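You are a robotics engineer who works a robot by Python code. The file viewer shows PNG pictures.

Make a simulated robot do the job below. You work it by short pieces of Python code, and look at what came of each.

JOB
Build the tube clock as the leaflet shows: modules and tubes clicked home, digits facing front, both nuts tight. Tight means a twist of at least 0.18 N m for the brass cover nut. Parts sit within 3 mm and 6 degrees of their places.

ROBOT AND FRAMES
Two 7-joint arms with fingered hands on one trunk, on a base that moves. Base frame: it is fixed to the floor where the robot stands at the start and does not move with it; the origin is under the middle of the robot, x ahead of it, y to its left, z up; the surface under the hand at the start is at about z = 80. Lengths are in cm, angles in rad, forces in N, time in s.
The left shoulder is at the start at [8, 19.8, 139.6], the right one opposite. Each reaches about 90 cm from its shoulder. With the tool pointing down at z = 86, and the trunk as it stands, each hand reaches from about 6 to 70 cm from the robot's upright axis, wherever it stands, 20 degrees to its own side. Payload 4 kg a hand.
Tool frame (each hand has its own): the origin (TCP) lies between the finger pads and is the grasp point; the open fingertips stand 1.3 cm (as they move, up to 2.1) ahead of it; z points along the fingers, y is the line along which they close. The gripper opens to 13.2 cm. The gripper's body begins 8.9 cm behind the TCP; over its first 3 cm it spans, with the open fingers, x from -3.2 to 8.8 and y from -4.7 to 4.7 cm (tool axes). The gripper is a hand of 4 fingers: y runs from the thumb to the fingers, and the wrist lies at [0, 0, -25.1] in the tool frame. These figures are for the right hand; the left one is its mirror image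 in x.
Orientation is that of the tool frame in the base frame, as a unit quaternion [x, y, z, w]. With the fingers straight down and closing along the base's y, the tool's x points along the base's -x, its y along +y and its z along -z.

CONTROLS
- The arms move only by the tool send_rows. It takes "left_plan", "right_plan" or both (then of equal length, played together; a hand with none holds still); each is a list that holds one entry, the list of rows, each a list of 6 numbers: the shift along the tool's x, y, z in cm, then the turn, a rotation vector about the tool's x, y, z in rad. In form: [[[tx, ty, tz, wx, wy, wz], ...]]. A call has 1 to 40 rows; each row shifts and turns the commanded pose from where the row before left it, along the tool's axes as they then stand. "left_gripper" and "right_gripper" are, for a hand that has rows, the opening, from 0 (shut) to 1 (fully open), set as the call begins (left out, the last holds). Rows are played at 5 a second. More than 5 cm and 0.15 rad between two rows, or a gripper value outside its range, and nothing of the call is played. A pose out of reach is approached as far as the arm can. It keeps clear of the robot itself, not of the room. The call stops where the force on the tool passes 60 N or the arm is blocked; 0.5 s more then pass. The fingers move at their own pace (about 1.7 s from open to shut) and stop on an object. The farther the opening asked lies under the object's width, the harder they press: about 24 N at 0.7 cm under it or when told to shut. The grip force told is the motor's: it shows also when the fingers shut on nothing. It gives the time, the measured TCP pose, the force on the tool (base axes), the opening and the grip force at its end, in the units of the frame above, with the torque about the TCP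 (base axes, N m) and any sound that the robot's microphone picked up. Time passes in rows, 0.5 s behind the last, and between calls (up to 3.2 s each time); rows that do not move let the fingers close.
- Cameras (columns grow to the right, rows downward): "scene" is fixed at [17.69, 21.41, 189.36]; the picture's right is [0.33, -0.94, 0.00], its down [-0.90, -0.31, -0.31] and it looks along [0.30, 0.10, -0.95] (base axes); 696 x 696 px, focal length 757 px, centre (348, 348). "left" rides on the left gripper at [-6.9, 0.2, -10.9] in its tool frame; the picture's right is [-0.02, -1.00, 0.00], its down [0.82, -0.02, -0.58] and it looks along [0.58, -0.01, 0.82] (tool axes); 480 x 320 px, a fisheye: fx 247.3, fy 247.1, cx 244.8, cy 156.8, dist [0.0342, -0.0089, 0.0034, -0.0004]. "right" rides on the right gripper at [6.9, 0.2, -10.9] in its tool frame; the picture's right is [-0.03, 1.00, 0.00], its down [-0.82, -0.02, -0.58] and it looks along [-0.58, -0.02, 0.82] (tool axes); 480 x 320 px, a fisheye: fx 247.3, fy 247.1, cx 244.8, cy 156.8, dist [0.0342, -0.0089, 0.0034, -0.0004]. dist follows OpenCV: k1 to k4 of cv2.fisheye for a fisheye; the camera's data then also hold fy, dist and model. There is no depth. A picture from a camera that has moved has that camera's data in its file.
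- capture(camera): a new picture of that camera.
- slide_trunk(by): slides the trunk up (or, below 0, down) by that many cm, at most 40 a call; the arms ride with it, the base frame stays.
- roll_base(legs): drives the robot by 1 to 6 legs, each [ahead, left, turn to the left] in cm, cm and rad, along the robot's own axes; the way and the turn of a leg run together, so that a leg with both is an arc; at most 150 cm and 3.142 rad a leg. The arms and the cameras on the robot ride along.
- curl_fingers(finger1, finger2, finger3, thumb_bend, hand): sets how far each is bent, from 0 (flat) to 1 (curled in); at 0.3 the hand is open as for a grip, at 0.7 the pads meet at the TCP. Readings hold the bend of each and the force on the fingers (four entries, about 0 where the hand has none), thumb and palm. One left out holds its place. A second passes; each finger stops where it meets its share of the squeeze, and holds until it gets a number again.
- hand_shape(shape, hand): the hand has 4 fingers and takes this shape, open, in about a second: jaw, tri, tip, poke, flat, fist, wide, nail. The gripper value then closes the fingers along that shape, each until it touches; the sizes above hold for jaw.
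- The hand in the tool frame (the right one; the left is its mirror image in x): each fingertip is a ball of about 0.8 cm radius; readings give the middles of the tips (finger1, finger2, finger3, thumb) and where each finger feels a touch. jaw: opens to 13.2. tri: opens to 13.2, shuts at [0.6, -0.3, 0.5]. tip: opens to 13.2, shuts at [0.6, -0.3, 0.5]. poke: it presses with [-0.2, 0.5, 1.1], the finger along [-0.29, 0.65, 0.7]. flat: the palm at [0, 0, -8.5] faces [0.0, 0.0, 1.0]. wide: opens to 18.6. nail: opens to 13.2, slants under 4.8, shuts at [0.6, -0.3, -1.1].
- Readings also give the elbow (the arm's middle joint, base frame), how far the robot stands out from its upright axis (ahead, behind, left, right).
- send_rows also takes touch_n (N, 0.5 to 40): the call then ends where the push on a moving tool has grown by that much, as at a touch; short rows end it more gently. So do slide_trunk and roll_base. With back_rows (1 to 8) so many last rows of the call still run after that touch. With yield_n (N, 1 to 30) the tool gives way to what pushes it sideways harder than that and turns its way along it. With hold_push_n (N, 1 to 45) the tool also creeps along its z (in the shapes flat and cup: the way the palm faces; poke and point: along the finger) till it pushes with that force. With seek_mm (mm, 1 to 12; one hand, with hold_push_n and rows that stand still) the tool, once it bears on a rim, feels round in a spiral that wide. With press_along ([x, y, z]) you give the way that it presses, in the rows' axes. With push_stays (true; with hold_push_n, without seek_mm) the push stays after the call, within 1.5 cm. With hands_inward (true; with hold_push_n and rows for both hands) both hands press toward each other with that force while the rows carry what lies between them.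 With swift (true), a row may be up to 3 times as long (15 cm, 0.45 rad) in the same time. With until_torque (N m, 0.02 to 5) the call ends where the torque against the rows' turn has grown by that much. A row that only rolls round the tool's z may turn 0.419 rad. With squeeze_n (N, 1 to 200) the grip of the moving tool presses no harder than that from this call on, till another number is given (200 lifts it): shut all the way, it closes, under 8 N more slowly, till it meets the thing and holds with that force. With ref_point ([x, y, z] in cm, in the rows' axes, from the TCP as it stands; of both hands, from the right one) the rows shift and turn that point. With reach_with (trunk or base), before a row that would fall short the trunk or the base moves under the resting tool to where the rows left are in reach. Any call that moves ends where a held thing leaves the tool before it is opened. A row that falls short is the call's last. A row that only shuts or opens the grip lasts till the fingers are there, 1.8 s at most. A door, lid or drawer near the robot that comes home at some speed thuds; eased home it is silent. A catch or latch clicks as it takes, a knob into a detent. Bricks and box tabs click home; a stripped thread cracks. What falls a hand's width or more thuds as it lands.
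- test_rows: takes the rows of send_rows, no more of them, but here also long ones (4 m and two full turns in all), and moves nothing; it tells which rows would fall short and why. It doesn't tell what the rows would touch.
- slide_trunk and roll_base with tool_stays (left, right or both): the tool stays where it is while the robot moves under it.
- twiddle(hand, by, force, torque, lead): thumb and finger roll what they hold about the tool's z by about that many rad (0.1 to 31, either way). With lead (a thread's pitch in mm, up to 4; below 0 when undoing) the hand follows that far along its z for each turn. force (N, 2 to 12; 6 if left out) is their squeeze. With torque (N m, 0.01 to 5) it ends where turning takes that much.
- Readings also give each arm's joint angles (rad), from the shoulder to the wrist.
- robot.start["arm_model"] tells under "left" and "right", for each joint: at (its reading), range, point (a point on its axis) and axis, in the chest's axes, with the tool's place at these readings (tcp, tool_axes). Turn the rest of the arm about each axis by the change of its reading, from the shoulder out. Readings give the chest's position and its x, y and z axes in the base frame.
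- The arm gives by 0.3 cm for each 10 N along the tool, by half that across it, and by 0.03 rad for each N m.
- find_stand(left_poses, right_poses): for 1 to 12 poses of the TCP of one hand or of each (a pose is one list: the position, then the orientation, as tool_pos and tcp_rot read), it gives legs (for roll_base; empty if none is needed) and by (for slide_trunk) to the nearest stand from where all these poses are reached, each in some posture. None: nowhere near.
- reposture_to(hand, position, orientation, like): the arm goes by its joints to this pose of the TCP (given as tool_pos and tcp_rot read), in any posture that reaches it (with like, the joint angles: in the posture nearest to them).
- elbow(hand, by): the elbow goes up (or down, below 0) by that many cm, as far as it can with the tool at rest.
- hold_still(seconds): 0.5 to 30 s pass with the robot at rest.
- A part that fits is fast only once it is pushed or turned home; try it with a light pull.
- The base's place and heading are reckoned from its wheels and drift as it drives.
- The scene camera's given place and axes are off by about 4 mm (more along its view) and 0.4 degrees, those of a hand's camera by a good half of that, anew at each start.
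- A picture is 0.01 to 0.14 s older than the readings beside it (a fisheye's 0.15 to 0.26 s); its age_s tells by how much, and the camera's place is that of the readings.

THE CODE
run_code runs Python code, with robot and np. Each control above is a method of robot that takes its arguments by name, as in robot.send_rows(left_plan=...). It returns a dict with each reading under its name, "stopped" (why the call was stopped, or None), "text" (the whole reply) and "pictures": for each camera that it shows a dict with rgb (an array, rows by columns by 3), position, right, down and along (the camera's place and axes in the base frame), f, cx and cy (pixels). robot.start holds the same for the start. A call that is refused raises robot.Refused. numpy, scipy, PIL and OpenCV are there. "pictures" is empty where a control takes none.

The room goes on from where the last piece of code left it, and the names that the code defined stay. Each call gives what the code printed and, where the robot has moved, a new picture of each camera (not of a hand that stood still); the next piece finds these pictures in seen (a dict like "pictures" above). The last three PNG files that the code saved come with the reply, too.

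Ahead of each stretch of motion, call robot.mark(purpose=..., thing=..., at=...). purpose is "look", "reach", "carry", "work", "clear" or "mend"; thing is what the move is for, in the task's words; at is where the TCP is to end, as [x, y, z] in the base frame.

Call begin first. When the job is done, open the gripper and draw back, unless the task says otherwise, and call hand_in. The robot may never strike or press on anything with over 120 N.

Request:
begin()

```text
The code runs in /workdir/runs/start0.
clock: 0.0
left_tool_pos: [35.76, 39.13, 102.19]
left_tcp_rot: [0.0, 1.0, 0.001, 0.0]
left_wrist_force: [0.1, -0.3, 0.0]
left_torque: [0.06, -0.01, 0.02]
left_width: 13.18
left_gripper_force: 0.0
left_shape: jaw
left_bend: [0.3, 0.3, 0.3, 0.3]
left_finger forces: [0.1, 0.1, 0.0, 0.0, 0.0, 0.1]
left_fingertips: [[-1.77, 7.34, 0.5], [1.69, 7.44, 0.45], [1.86, -7.34, 0.52], [-1.73, -7.47, 0.43]]
left_joint angles: [0.611, -0.719, 1.592, 1.096, 1.049, -2.581, 2.009]
left_elbow: [11.53, 22.07, 118.96]
right_tool_pos: [45.98, 0.94, 102.21]
right_tcp_rot: [0.0, 1.0, 0.0, -0.001]
right_wrist_force: [-0.8, 0.4, 0.4]
right_torque: [0.01, 0.01, -0.01]
right_width: 13.19
right_gripper_force: 0.1
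right_shape: jaw
right_bend: [0.3, 0.3, 0.3, 0.3]
right_finger forces: [0.0, 0.0, 0.0, 0.0, 0.1, 0.0]
right_fingertips: [[1.85, 7.39, 0.54], [-1.82, 7.38, 0.56], [-1.83, -7.46, 0.45], [1.76, -7.37, 0.53]]
right_joint angles: [-0.497, -0.089, 1.049, 1.1, 1.847, 2.861, 0.773]
right_elbow: [20.68, -12.88, 116.3]
trunk travel left (down, up): [-80.5, 3.5]
robot x, y, heading: [-0.25, 0.06, -0.003]
stands out: [52.0, 27.5, 47.5, 28.9]
chest position: [0.15, 0.07, 139.54]
chest axes: [[1.0, 0.0, -0.0016], [0.0, 1.0, -0.0009], [0.0016, 0.0009, 1.0]]
at 0 s; pictures: scene, right, left
```

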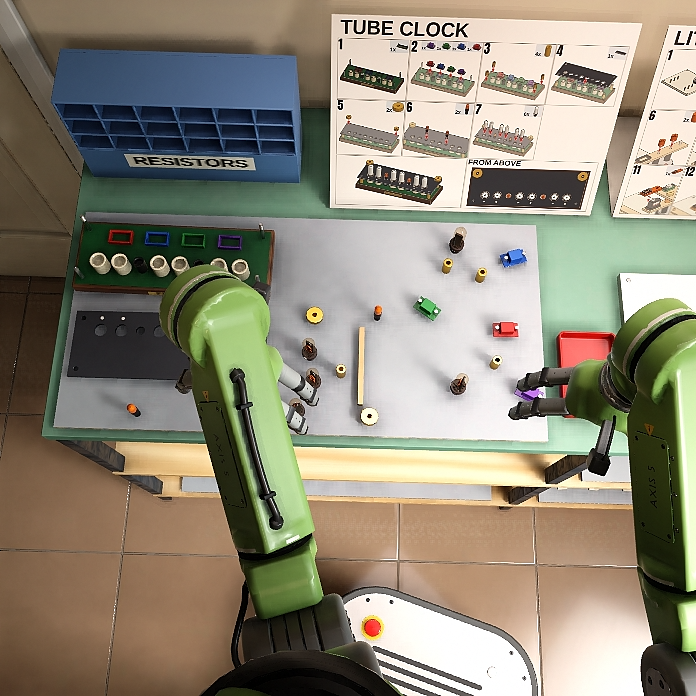

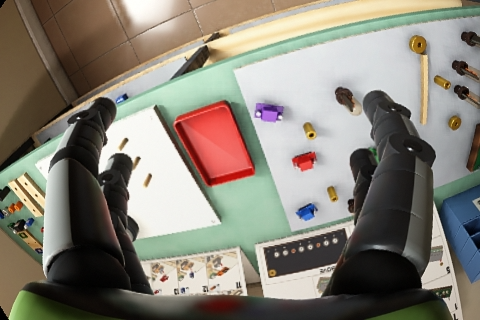

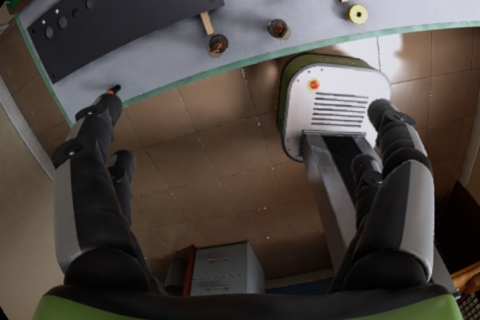

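```python
import numpy as np, cv2
from PIL import Image
st=robot.start
print(st.keys())
P=st['pictures']
for k,v in P.items():
    print(k,{a:(b if a!='rgb' else b.shape) for a,b in v.items()})
def crop(pic,x0,y0,x1,y1,s,name):
    im=pic['rgb'] if isinstance(pic,dict) else pic
    c=np.ascontiguousarray(im[y0:y1,x0:x1])
    c=cv2.resize(c,None,fx=s,fy=s,interpolation=cv2.INTER_CUBIC)
    Image.fromarray(c).save(name)
crop(P['scene'],325,10,645,220,5,'leaf.png')
crop(P['scene'],50,200,330,450,5,'left.png')
crop(P['scene'],290,210,570,450,5,'mid.png')
print(st['arm_model'])
print(st['text'])
```

```text
dict_keys(['stopped', 'text', 'clock', 'left_tool_pos', 'left_tcp_rot', 'left_wrist_force', 'left_torque', 'left_width', 'left_gripper_force', 'left_shape', 'left_bend', 'left_finger forces', 'left_fingertips', 'left_joint angles', 'left_elbow', 'right_tool_pos', 'right_tcp_rot', 'right_wrist_force', 'right_torque', 'right_width', 'right_gripper_force', 'right_shape', 'right_bend', 'right_finger forces', 'right_fingertips', 'right_joint angles', 'right_elbow', 'trunk travel left (down, up)', 'robot x, y, heading', 'stands out', 'chest position', 'chest axes', 'pictures', 'arm_model'])
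scene {'position': array([ 17.69,  21.41, 189.36]), 'right': array([ 0.3304, -0.9438,  0.    ]), 'down': array([-0.8961, -0.3137, -0.3141]), 'along': array([ 0.2964,  0.1038, -0.9494]), 'f': 757.2, 'cx': 348.0, 'cy': 348.0, 'age_s': 0.034, 'rgb': (696, 696, 3)}
right {'position': array([ 38.99,   1.02, 113.06]), 'right': array([ 2.470e-02,  9.997e-01, -2.000e-04]), 'down': array([ 0.817 , -0.0201,  0.5763]), 'along': array([ 0.5761, -0.0144, -0.8173]), 'f': 247.3, 'cx': 244.8, 'cy': 156.8, 'fy': 247.1, 'dist': array([ 0.0342, -0.0089,  0.0034, -0.0004]), 'model': 'fisheye', 'age_s': 0.179, 'rgb': (320, 480, 3)}
left {'position': array([ 42.62,  39.35, 113.  ]), 'right': array([ 2.520e-02, -9.997e-01, -9.000e-04]), 'down': array([-0.8158, -0.0211,  0.5779]), 'along': array([-0.5778, -0.0138, -0.8161]), 'f': 247.3, 'cx': 244.8, 'cy': 156.8, 'fy': 247.1, 'dist': array([ 0.0342, -0.0089,  0.0034, -0.0004]), 'model': 'fisheye', 'age_s': 0.2, 'rgb': (320, 480, 3)}
{'left': {'at': [0.60999, -0.71925, 1.59104, 1.09659, 1.04807, -2.58169, 2.0087], 'range': [[-1.8675, 1.8675], [-1.15192, 2.16421], [-0.45379, 1.65806], [0.03491, 2.56563], [-2.86234, 2.86234], [-2.86234, 2.86234], [-3.00197, 3.00197]], 'point': [[7.76, 19.62, 10.05], [7.78, 19.63, 0.04], [-1.27, 13.3, -12.61], [11.18, 22.0, -20.63], [19.7, 27.96, -20.16], [35.37, 38.91, -12.09], [35.39, 38.93, -19.09]], 'axis': [[-0.0016, -0.0009, 1.0], [0.5729, -0.8196, 0.0002], [0.5729, -0.8196, 0.0002], [0.5729, -0.8196, 0.0002], [-0.7551, -0.5279, -0.3888], [-0.3693, -0.7853, 0.4969], [-0.0028, -0.0028, 1.0]], 'slides': [False, False, False, False, False, False, False], 'tcp': [35.44, 38.98, -37.22], 'tool_axes': [[-1.0, 0.0008, -0.0028], [0.0008, 1.0, 0.0028], [0.0028, 0.0028, -1.0]]}, 'right': {'at': [-0.49829, -0.08866, 1.04982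, 1.09991, 1.84569, 2.86094, 0.77336], 'range': [[-1.8675, 1.8675], [-1.15192, 2.16421], [-0.45379, 1.65806], [0.03491, 2.56563], [-2.86234, 2.86234], [-2.86234, 2.86234], [-3.00197, 3.00197]], 'point': [[7.76, -19.88, 10.01], [7.78, -19.88, 0.01], [6.5, -20.57, -16.72], [20.42, -13.0, -23.36], [29.47, -8.07, -21.92], [45.54, 0.67, -12.12], [45.55, 0.67, -19.12]], 'axis': [[0.0016, 0.0009, -1.0], [0.4779, -0.8784, 0.0], [0.4779, -0.8784, 0.0], [0.4779, -0.8784, 0.0], [0.7742, 0.4212, 0.4724], [0.6207, 0.6053, -0.4983], [0.0022, 0.0009, -1.0]], 'slides': [False, False, False, False, False, False, False], 'tcp': [45.59, 0.69, -37.25], 'tool_axes': [[-1.0, 0.0, -0.0022], [0.0, 1.0, 0.0009], [0.0022, 0.0009, -1.0]]}}
clock: 0.0
left_tool_pos: [35.76, 39.13, 102.19]
left_tcp_rot: [0.0, 1.0, 0.001, 0.0]
left_wrist_force: [0.1, -0.3, 0.0]
left_torque: [0.06, -0.01, 0.02]
left_width: 13.18
left_gripper_force: 0.0
left_shape: jaw
left_bend: [0.3, 0.3, 0.3, 0.3]
left_finger forces: [0.1, 0.1, 0.0, 0.0, 0.0, 0.1]
left_fingertips: [[-1.77, 7.34, 0.5], [1.69, 7.44, 0.45], [1.86, -7.34, 0.52], [-1.73, -7.47, 0.43]]
left_joint angles: [0.611, -0.719, 1.592, 1.096, 1.049, -2.581, 2.009]
left_elbow: [11.53, 22.07, 118.96]
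right_tool_pos: [45.98, 0.94, 102.21]
right_tcp_rot: [0.0, 1.0, 0.0, -0.001]
right_wrist_force: [-0.8, 0.4, 0.4]
right_torque: [0.01, 0.01, -0.01]
right_width: 13.19
right_gripper_force: 0.1
right_shape: jaw
right_bend: [0.3, 0.3, 0.3, 0.3]
right_finger forces: [0.0, 0.0, 0.0, 0.0, 0.1, 0.0]
right_fingertips: [[1.85, 7.39, 0.54], [-1.82, 7.38, 0.56], [-1.83, -7.46, 0.45], [1.76, -7.37, 0.53]]
right_joint angles: [-0.497, -0.089, 1.049, 1.1, 1.847, 2.861, 0.773]
right_elbow: [20.68, -12.88, 116.3]
trunk travel left (down, up): [-80.5, 3.5]
robot x, y, heading: [-0.25, 0.06, -0.003]
stands out: [52.0, 27.5, 47.5, 28.9]
chest position: [0.15, 0.07, 139.54]
chest axes: [[1.0, 0.0, -0.0016], [0.0, 1.0, -0.0009], [0.0016, 0.0009, 1.0]]
at 0 s; pictures: leaf.png, left.png, mid.png
```

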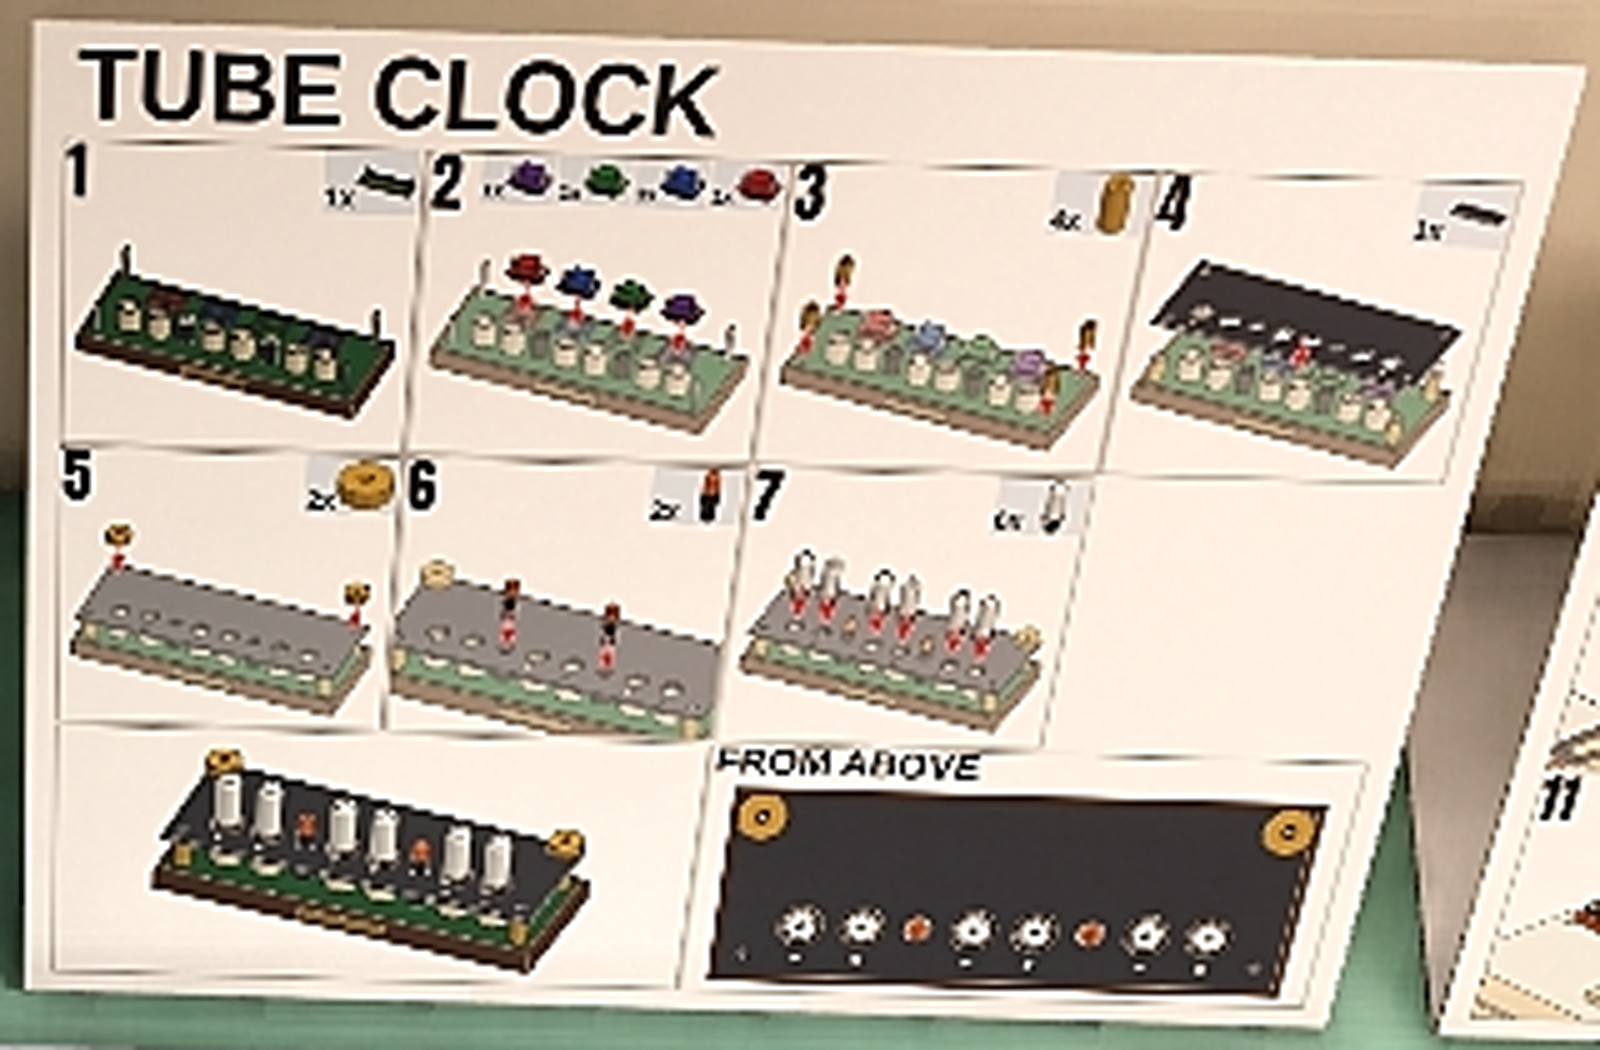

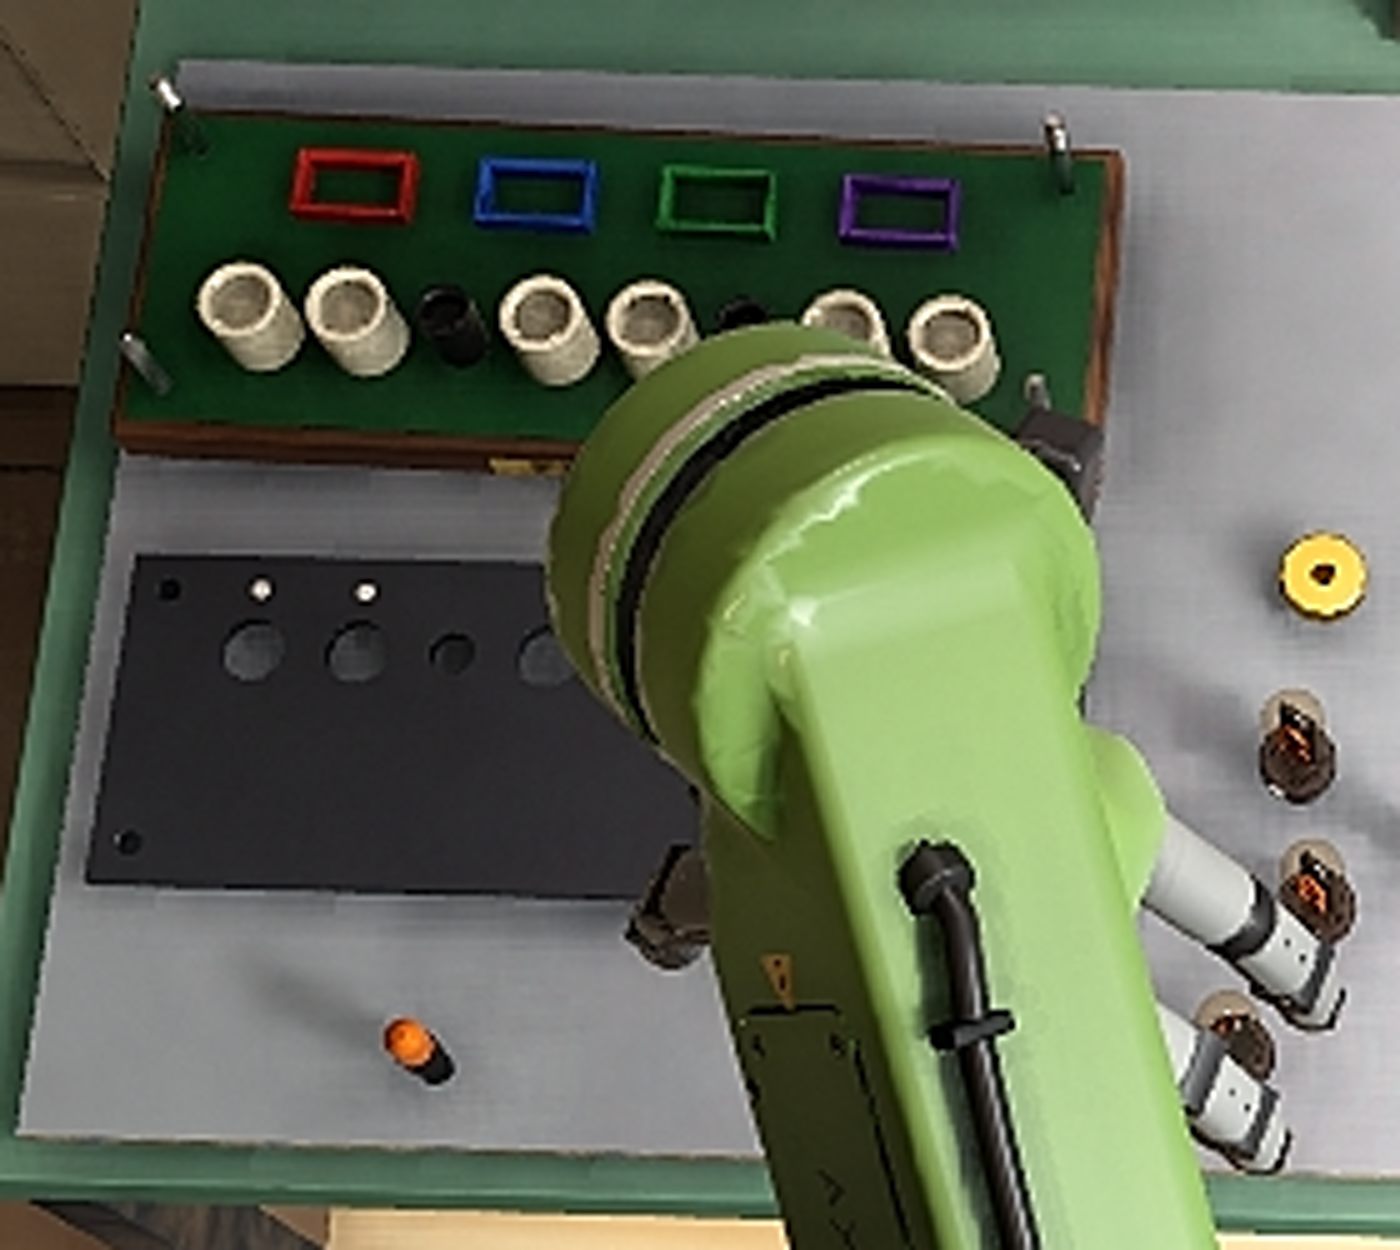

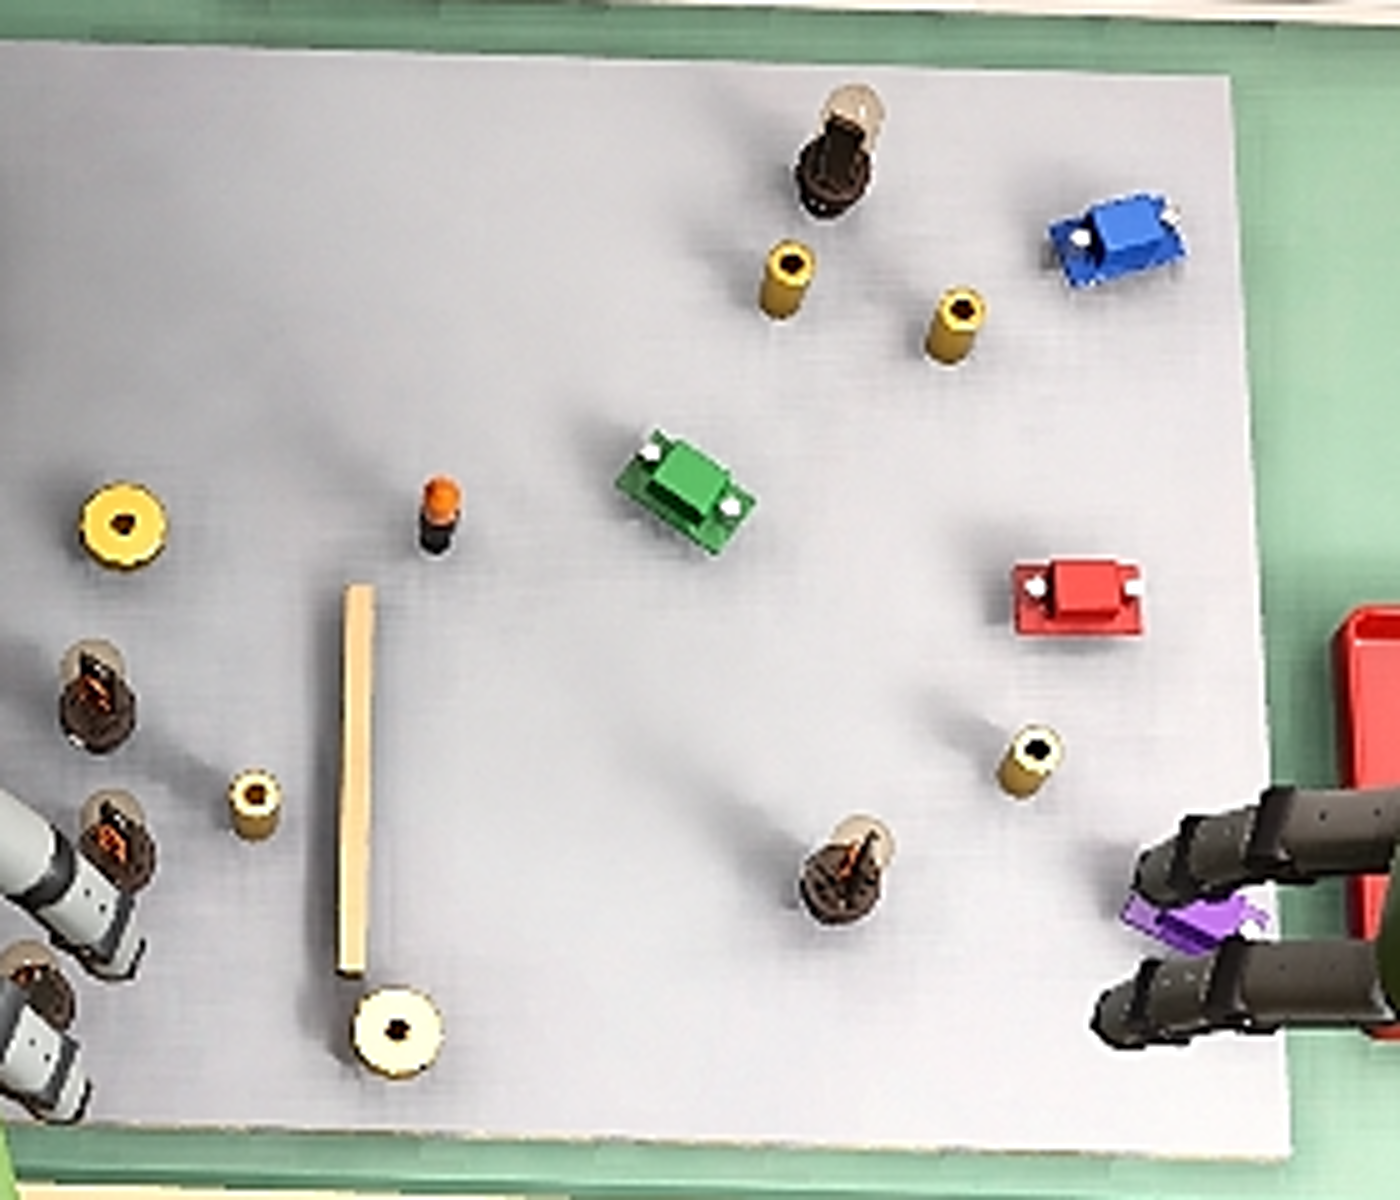

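```python
crop(P['left'],0,0,400,130,4,'l.png')
crop(P['right'],220,0,480,300,5,'r.png')
def ray(pic,u,v):
    if 'dist' in pic:
        K=np.array([[pic['f'],0,pic['cx']],[0,pic['fy'],pic['cy']],[0,0,1.]])
        xd=(u-pic['cx'])/pic['f']; yd=(v-pic['cy'])/pic['fy']
        td=np.hypot(xd,yd); th=td; k=pic['dist']
        for i in range(20):
            th=td/(1+k[0]*th**2+k[1]*th**4+k[2]*th**6+k[3]*th**8)
        s=np.sin(th)/td if td>1e-9 else 1
        d=np.array([xd*s,yd*s,np.cos(th)])
    else:
        d=np.array([(u-pic['cx'])/pic['f'],(v-pic['cy'])/pic['f'],1.])
    w=d[0]*np.array(pic['right'])+d[1]*np.array(pic['down'])+d[2]*np.array(pic['along'])
    return w/np.linalg.norm(w)
def onz(pic,u,v,z):
    d=ray(pic,u,v); p=np.array(pic['position']); return p+d*(z-p[2])/d[2]
def proj(pic,X):
    X=np.atleast_2d(np.array(X,float))-np.array(pic['position'])
    x=X@np.array(pic['right']);y=X@np.array(pic['down']);z=X@np.array(pic['along'])
    if 'dist' in pic:
        r=np.hypot(x,y); th=np.arctan2(r,z);k=pic['dist']
        td=th*(1+k[0]*th**2+k[1]*th**4+k[2]*th**6+k[3]*th**8)
        s=td/np.maximum(r,1e-9)
        o=np.stack([pic['cx']+pic['f']*x*s,pic['cy']+pic['fy']*y*s],1)
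    else:
        o=np.stack([pic['cx']+pic['f']*x/z,pic['cy']+pic['f']*y/z],1)
    return o if len(o)>1 else o[0]
def tri(obs):
    A=np.zeros((3,3));b=np.zeros(3)
    for pic,u,v in obs:
        d=ray(pic,u,v);M=np.eye(3)-np.outer(d,d);A+=M;b+=M@np.array(pic['position'])
    X=np.linalg.solve(A,b)
    return X,[np.round(proj(p,X)-[u,v],1) for p,u,v in obs]
S0=P['scene']
pts={'matFL':(54,426),'matFR':(547,441),'matBR':(536,225),'matBL':(85,212),'red':(506,329),'blue':(513,258),'green':(427,308),'purple':(529,394),
'nut1':(314,315),'nut2':(369,416),'sp1':(446,270),'sp2':(480,279),'sp3':(494,366),'sp4':(341,374),'lamp1':(377,318),'lamp2':(137,413),
't1':(456,247),'t2':(458,388),'t3':(309,353),'t4':(313,382),'t5':(298,411),'stickA':(362,328),'stickB':(360,403),
'baseFL':(73,290),'baseBR':(275,232),'covFL':(67,376),'covBL':(77,311)}
for k,(u,v) in pts.items(): print(k,onz(S0,u,v,80).round(1))
```

```text
matFL [26.1 70.2 80. ]
matFR [47.9  1.2 80. ]
matBR [81.5 11.7 80. ]
matBL [59.6 81.2 80. ]
red [62.7 11.5 80. ]
blue [74.6 13.7 80. ]
green [62. 24. 80.]
purple [53.9  5.5 80. ]
nut1 [55.2 40.1 80. ]
nut2 [42.9 26.9 80. ]
sp1 [69.1 23.1 80. ]
sp2 [69.4 17.6 80. ]
sp3 [56.4 11.6 80. ]
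sp4 [47.6 33.  80. ]
lamp1 [57.9 30.8 80. ]
lamp2 [32.  59.5 80. ]
t1 [73.5 22.7 80. ]
t2 [51.3 15.8 80. ]
t3 [49.1 38.7 80. ]
t4 [45.  36.5 80. ]
t5 [40.1 37.1 80. ]
stickA [55.6 32.4 80. ]
stickB [44.3 28.8 80. ]
baseFL [46.7 77.  80. ]
baseBR [66.4 50.9 80. ]
covFL [33.7 71.8 80. ]
covBL [43.7 74.9 80. ]
at 0 s; pictures: l.png, r.png
```

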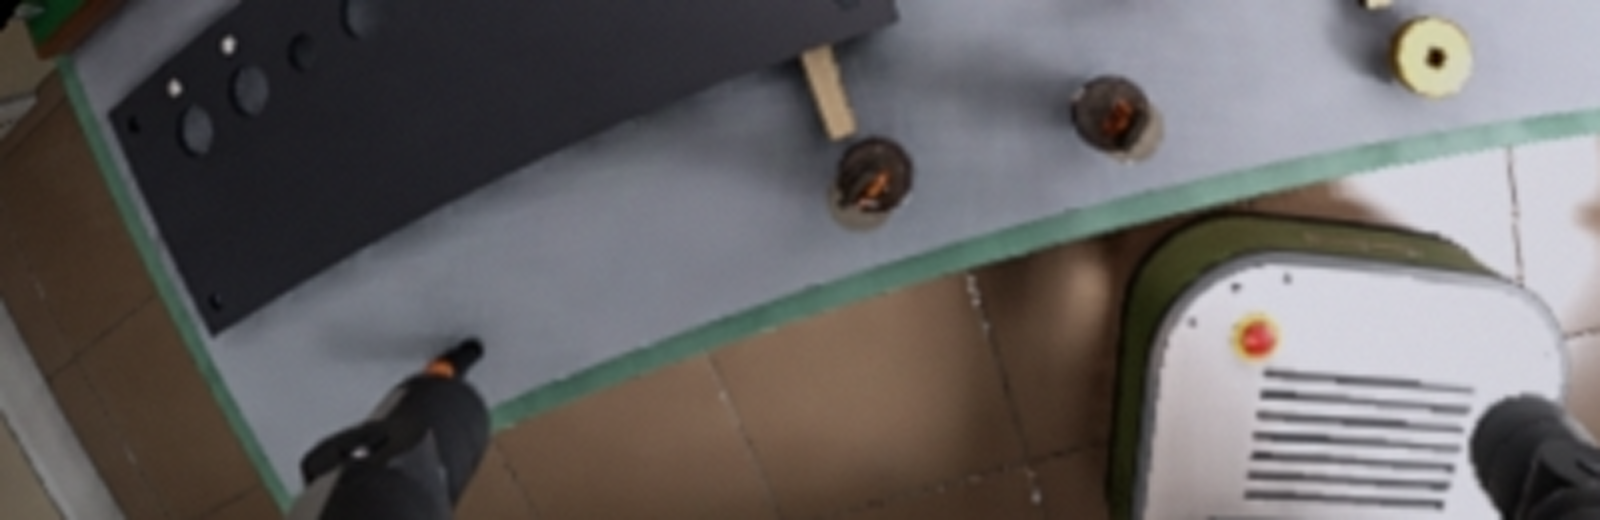

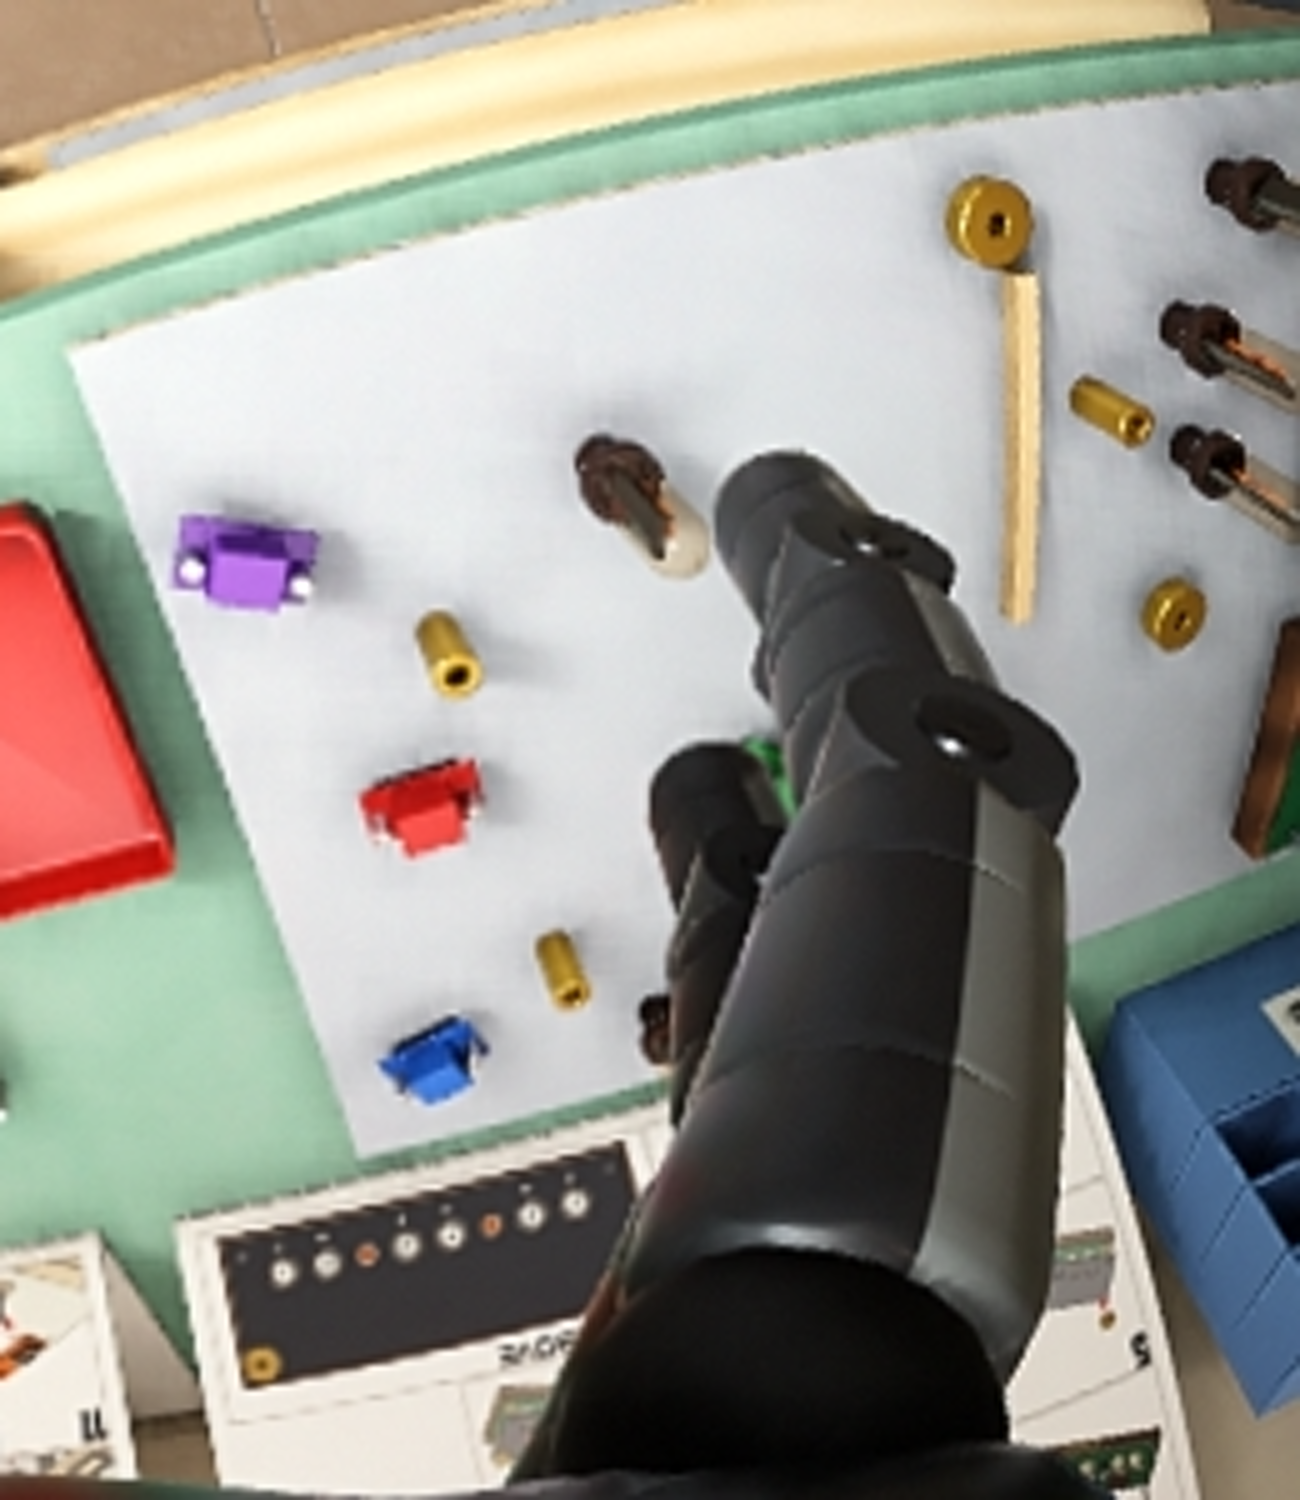

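```python
L0=P['left'];R0=P['right']
print('estop',tri([(S0,372,627),(L0,314,84.5)]))
print('nut2 hole',tri([(S0,290+397/5-0.5,210+1029/5-0.5),(L0,1436/4-.5,58/4-.5),(R0,220+996/5-.5,223/5-.5)]))
print('nut1 hole',tri([(S0,290+123/5-0.5,210+524/5-0.5),(R0,220+1180/5-.5,618/5-.5)]))
print('matFR',tri([(S0,290+1289/5-.5,210+1158/5-.5),(R0,220+68/5-.5,352/5-.5)]))
print('matBR',tri([(S0,290+1228/5-.5,210+76/5-.5),(R0,220+360/5-.5,1158/5-.5)]))
print('sp3 top',tri([(S0,290+1038/5-.5,210+749/5-.5),(R0,220+457/5-.5,677/5-.5)]))
print('sp4 top',tri([(S0,290+255/5-.5,210+794/5-.5),(R0,220+1137/5-.5,428/5-.5)]))
print('sp2 top',tri([(S0,290+963/5-.5,210+309/5-.5),(R0,220+571/5-.5,995/5-.5)]))
print('cov FL',tri([(S0,50+86/5-.5,200+882/5-.5),(L0,214/4-.5,335/4-.5)]))
print('cov BL',tri([(S0,50+137/5-.5,200+554/5-.5),(L0,108/4-.5,116/4-.5)]))
print('dot1',tri([(S0,50+260/5-.5,200+589/5-.5),(L0,174/4-.5,88/4-.5)]))
print('dot2',tri([(S0,50+366/5-.5,200+592/5-.5),(L0,228/4-.5,45/4-.5)]))
print('stickB top',tri([(S0,290+350/5-.5,210+970/5-.5),(R0,220+1026/5-.5,275/5-.5)]))
print('stickA top',tri([(S0,290+361/5-.5,210+586/5-.5),(R0,220+1022/5-.5,622/5-.5)]))
crop(S0,30,420,696,696,2,'a.png')
crop(L0,0,0,480,320,3,'l.png')
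crop(R0,0,0,480,320,3,'r.png')
```

```text
estop (array([14.80186982, 14.38443789, 28.32092281]), [array([ 4.4, -1.9]), array([-2.2,  1.5])])
nut2 hole (array([42.5032082 , 25.93569408, 81.86834426]), [array([6.2, 2.4]), array([-5.2,  0.7]), array([2.9, 2.4])])
nut1 hole (array([55.16248567, 40.03308598, 80.46872288]), [array([ 0.1, -0.2]), array([ 0. , -0.3])])
matFR (array([51.899227  , -1.58667065, 65.33030412]), [array([-0.2,  0.5]), array([0. , 0.4])])
matBR (array([82.40518826, 11.00546085, 79.38542224]), [array([ 5.7, -1.5]), array([ 3.5, -2.3])])
sp3 top (array([58.1385723 , 11.2237606 , 79.58600812]), [array([ 2. , -1.9]), array([ 1.2, -2.4])])
sp4 top (array([47.86633698, 33.17632774, 81.74297895]), [array([-0.1,  0.4]), array([-0. ,  0.3])])
sp2 top (array([70.67834737, 17.25811881, 81.37580128]), [array([ 3.6, -2.1]), array([ 2.3, -2.6])])
cov FL (array([33.41481028, 71.67313998, 79.48834348]), [array([1.2, 2.9]), array([-2.3, -1.2])])
cov BL (array([43.65017699, 75.21053139, 79.15019923]), [array([0.1, 2.2]), array([-1.2, -1.4])])
dot1 (array([43.91901543, 71.16013931, 79.01406185]), [array([0.2, 2.1]), array([-1.2, -1.3])])
dot2 (array([44.98497754, 68.10259086, 78.80291873]), [array([0.2, 2. ]), array([-1.2, -1.3])])
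stickB top (array([44.14350111, 28.89895837, 79.4105481 ]), [array([-0.3,  1.3]), array([0. , 1.2])])
stickA top (array([55.99591488, 32.53477931, 79.69162222]), [array([ 0.3, -0.6]), array([ 0.1, -0.6])])
at 0 s; pictures: a.png, l.png, r.png
```

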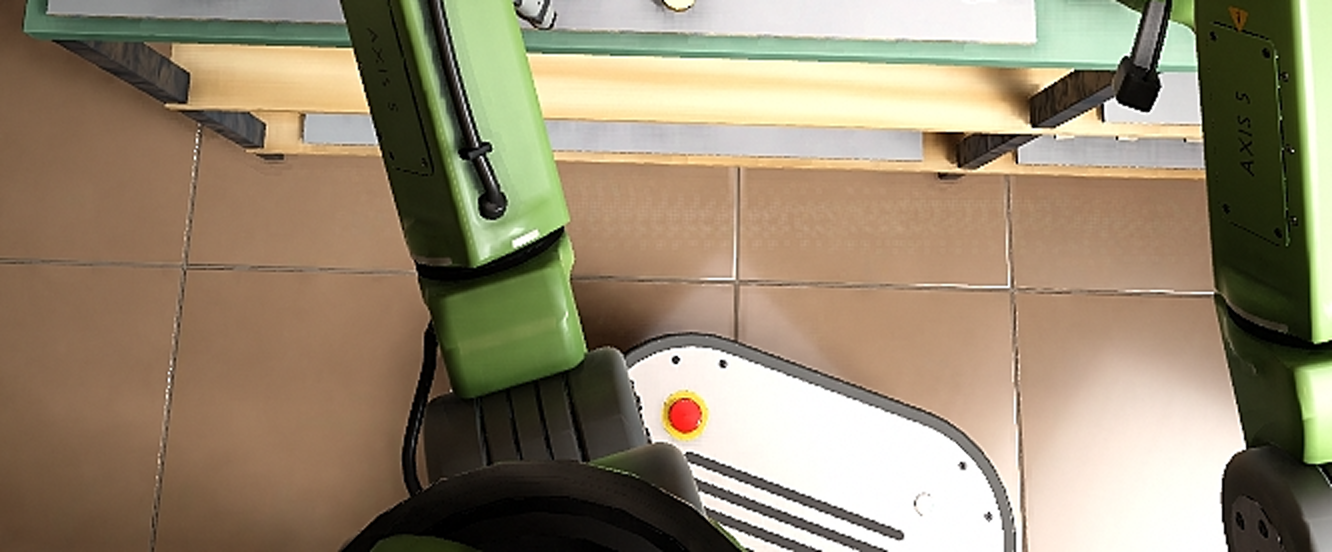

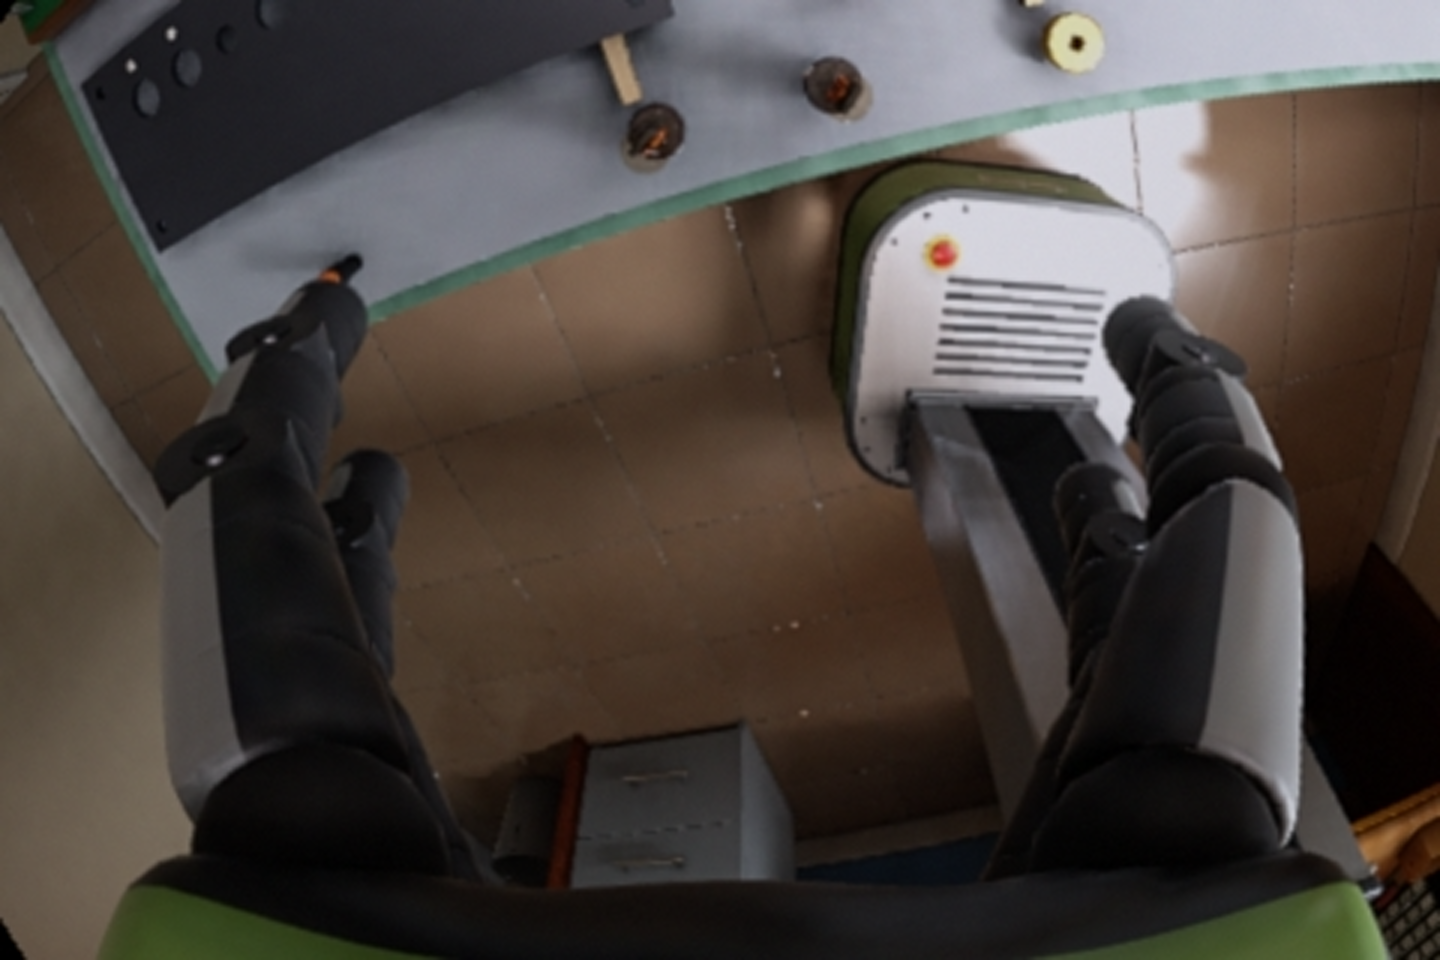

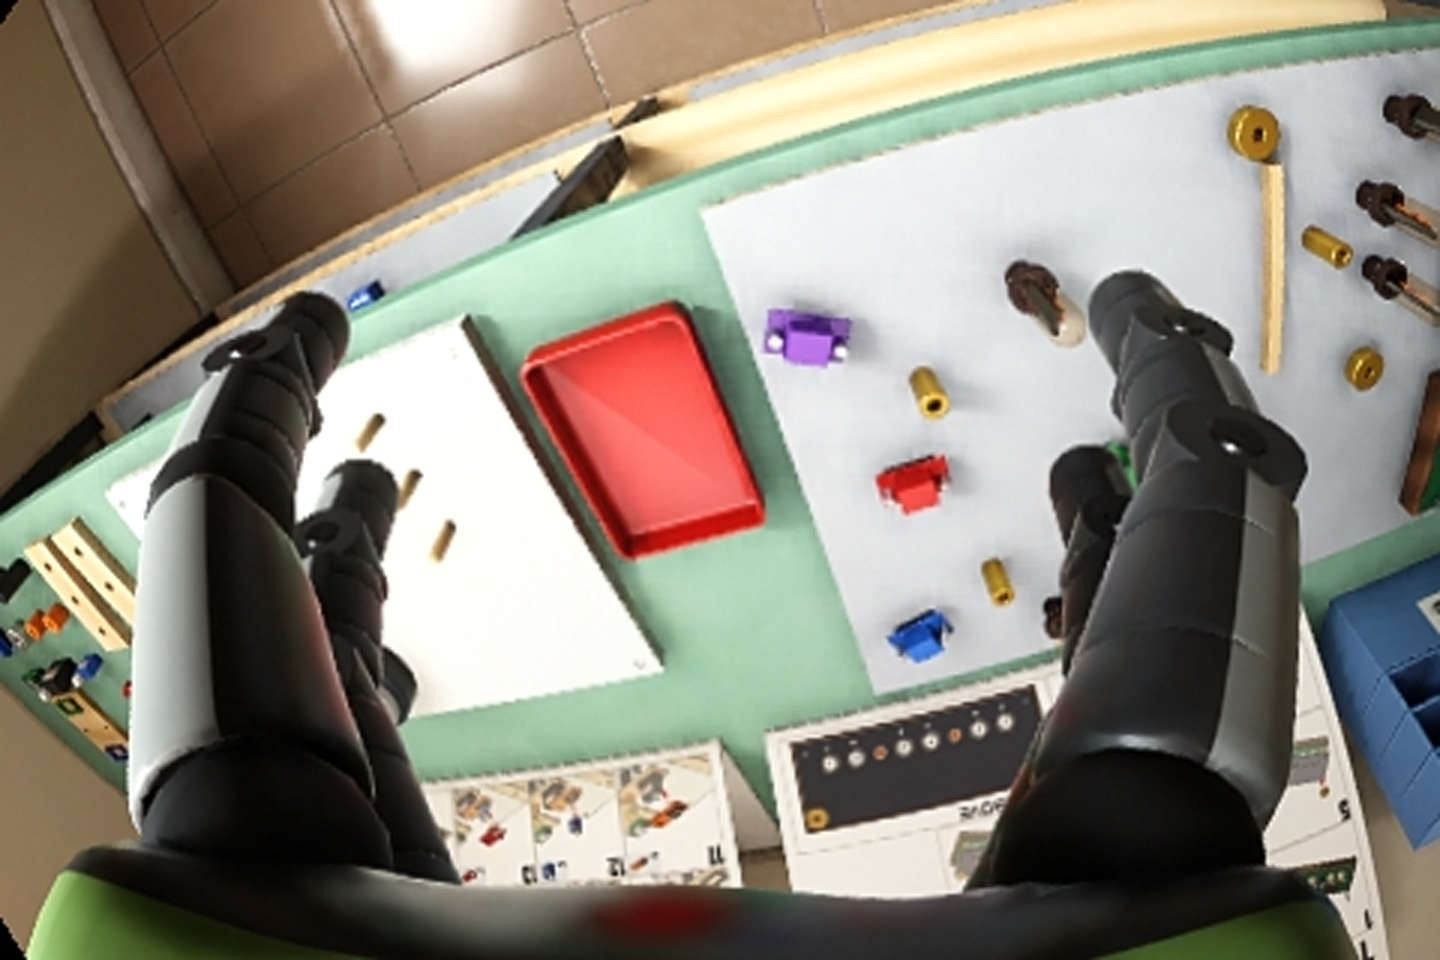

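```python
ang=np.radians(17.5)
O=np.array([26.1,70.2]);U=np.array([np.sin(ang),-np.cos(ang)]);V=np.array([np.cos(ang),np.sin(ang)])
def uv(p): 
    d=np.array(p[:2])-O; return np.array([d@U,d@V])
for nm,pic,u,v,z in [('wallL',L0,0,100,0),('wallL',L0,53,180,0),('wallL2',L0,0,76,0),('skirt back',S0,0,277,0),('skirt back',S0,60,277,0),
    ('leg foot',S0,165,499,0),('leg foot2',S0,505,508,0),('shelf lo',S0,300,501,15),('shelf lo',S0,300,501,10),('shelf mid',S0,400,481,45),('edge',S0,300,446,80),('edge',S0,43,437,80),
    ('base top front',S0,450,606,26),('base top front',S0,490,620,26),('base top corner',S0,380,586,26),('base top r',S0,538,690,26),
    ('base low',L0,320,54,3),('base low',L0,350,57,3),('base low left',L0,277,110,3),('top',L0,340,65,26),('top left',L0,285,110,26),('cab',L0,195,247,0),('cab',L0,247,241,0)]:
    p=onz(pic,u,v,z);print(nm,p.round(1),uv(p).round(1))
for k,(u,v) in pts.items(): print(k,uv(onz(S0,u,v,80)).round(1))
from scipy.spatial.transform import Rotation as Rot
from scipy.optimize import least_squares
AM=st['arm_model']
def fk(hand,q,allj=False):
    m=AM[hand];R=np.eye(3);t=np.zeros(3);ps=[]
    for i in range(7):
        p=np.array(m['point'][i]);a=np.array(m['axis'][i]);a=a/np.linalg.norm(a)
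        ps.append(R@p+t)
        Ri=Rot.from_rotvec(a*(q[i]-m['at'][i])).as_matrix()
        ti=p-Ri@p
        t=R@ti+t;R=R@Ri
    pos=R@np.array(m['tcp'])+t; Rt=R@np.array(m['tool_axes']).T
    return (pos,Rt,ps) if allj else (pos,Rt)
for h in ['left','right']:
    p=np.array(AM[h]['point']);print(h,np.linalg.norm(np.diff(p,axis=0),axis=1).round(1), np.linalg.norm(p[5]-p[3]))
    print(fk(h,st[h+'_joint angles']))
```

```text
wallL [  5.3 203.6   0. ] [-133.5   20.3]
wallL [-62.6 181.6   0. ] [-132.9  -51.1]
wallL2 [ 21.6 194.6   0. ] [-120.    33.1]
skirt back [ 64.7 138.1  -0. ] [-53.2  57.3]
skirt back [ 70.1 122.7   0. ] [-36.9  57.8]
leg foot [24.8 71.8  0. ] [-1.9 -0.8]
leg foot2 [50.4 -8.1  0. ] [82.  -0.3]
shelf lo [33.9 38.7 15. ] [32.4 -2. ]
shelf lo [34.4 39.2 10. ] [32.1 -1.4]
shelf mid [40.9 19.1 45. ] [53.2 -1.2]
edge [35.3 35.  80. ] [36.3 -1.8]
edge [24.1 71.  80. ] [-1.3 -1.7]
base top front [23.2  1.3 26. ] [ 64.9 -23.5]
base top front [23.3 -7.2 26. ] [ 73.  -25.9]
base top corner [22.2 16.  26. ] [ 50.5 -20.1]
base top r [ 13.9 -19.7  26. ] [ 82.1 -38.7]
base low [22.2  5.2  3. ] [ 60.9 -23.3]
base low [22.5 -9.6  3. ] [ 75.  -27.5]
base low left [-6.9 22.5  3. ] [ 35.6 -45.8]
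top [23.2  4.  26. ] [ 62.2 -22.7]
top left [ 3.6 22.9 26. ] [ 38.3 -35.7]
cab [-128.3   75.7    0. ] [ -51.6 -145.7]
cab [-117.2   33.7    0. ] [  -8.3 -147.6]
matFL [0. 0.]
matFR [72.4  0.1]
matBR [72.4 35.2]
matBL [-0.4 35.3]
red [67.  17.3]
blue [68.5 29.3]
green [54.9 20.4]
purple [70.1  7.1]
nut1 [37.5 18.7]
nut2 [46.3  3. ]
sp1 [57.9 26.9]
sp2 [63.2 25.5]
sp3 [65.  11.3]
sp4 [41.9  9.3]
lamp1 [47.2 18.5]
lamp2 [12.   2.4]
t1 [59.5 30.9]
t2 [59.5  7.7]
t3 [37.  12.5]
t4 [37.8  7.9]
t5 [35.8  3.4]
stickA [44.9 16.8]
stickB [44.9  4.9]
baseFL [-0.3 21.7]
baseBR [30.6 32.7]
covFL [0.8 7.7]
covBL [ 0.8 18.2]
left [10.  16.8 17.2 10.4 20.8  7. ] 30.725165581327627
(array([ 35.46539378,  38.99712036, -37.18598168]), array([[-9.99994688e-01, -4.94959541e-04,  4.33952722e-03],
       [-4.93257878e-04,  1.00000171e+00,  2.20067466e-03],
       [-4.34284703e-03,  2.19629931e-03, -9.99996003e-01]]))
right [10.  16.8 17.2 10.4 20.8  7. ] 30.728177622501466
(array([ 45.57682237,   0.65426961, -37.2985245 ]), array([[-1.00000214e+00,  3.43464917e-04,  6.71829185e-04],
       [ 3.42454381e-04,  9.99999305e-01,  1.44240744e-03],
       [-6.71335614e-04,  1.44263494e-03, -1.00000156e+00]]))
at 0 s; pictures: none, as the robot has not moved
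```

```python
# planar envelope: wrist (d,h) relative to the shoulder; forearm slope limited by the wrist
import itertools
q=np.array(AM['right']['at']);p,R,ps=fk('right',q,True)
for i in range(1,6):
    d=ps[i]-ps[1];print(i,np.hypot(d[0],d[1]).round(2),d[2].round(2))
def planar(q2,q3,q4):
    qq=q.copy();qq[0]=0;qq[1:4]=[q2,q3,q4]
    p,R,ps=fk('right',qq,True);w=ps[5]-ps[1];e=ps[3]-ps[1];f=ps[5]-ps[3]
    return w[0],w[2],np.degrees(np.arctan2(f[2],f[0])),e[2]
res=[]
for q2 in np.linspace(-1.1,2.1,33):
    for q3 in np.linspace(-.4,1.62,21):
        for q4 in np.linspace(0.1,2.5,25):
            res.append(planar(q2,q3,q4))
res=np.array(res)
ok=res[(res[:,2]<26)&(res[:,2]>-85)]
for h in range(0,-36,-3):
    s=ok[np.abs(ok[:,1]-h)<0.7]
    print(h, s[:,0].min().round(1), s[:,0].max().round(1))
```

```text
1 0.0 0.0
2 1.45 -16.73
3 14.39 -23.37
4 24.7 -21.93
5 42.99 -12.13
0 44.5 64.7
-3 41.7 64.6
-6 34.6 64.3
-9 21.7 63.9
-12 10.0 63.4
-15 9.5 63.0
-18 9.5 62.3
-21 6.3 61.3
-24 4.9 60.2
-27 1.3 59.0
-30 -3.0 57.6
-33 -7.1 55.9
at 0 s; pictures: none, as the robot has not moved
```

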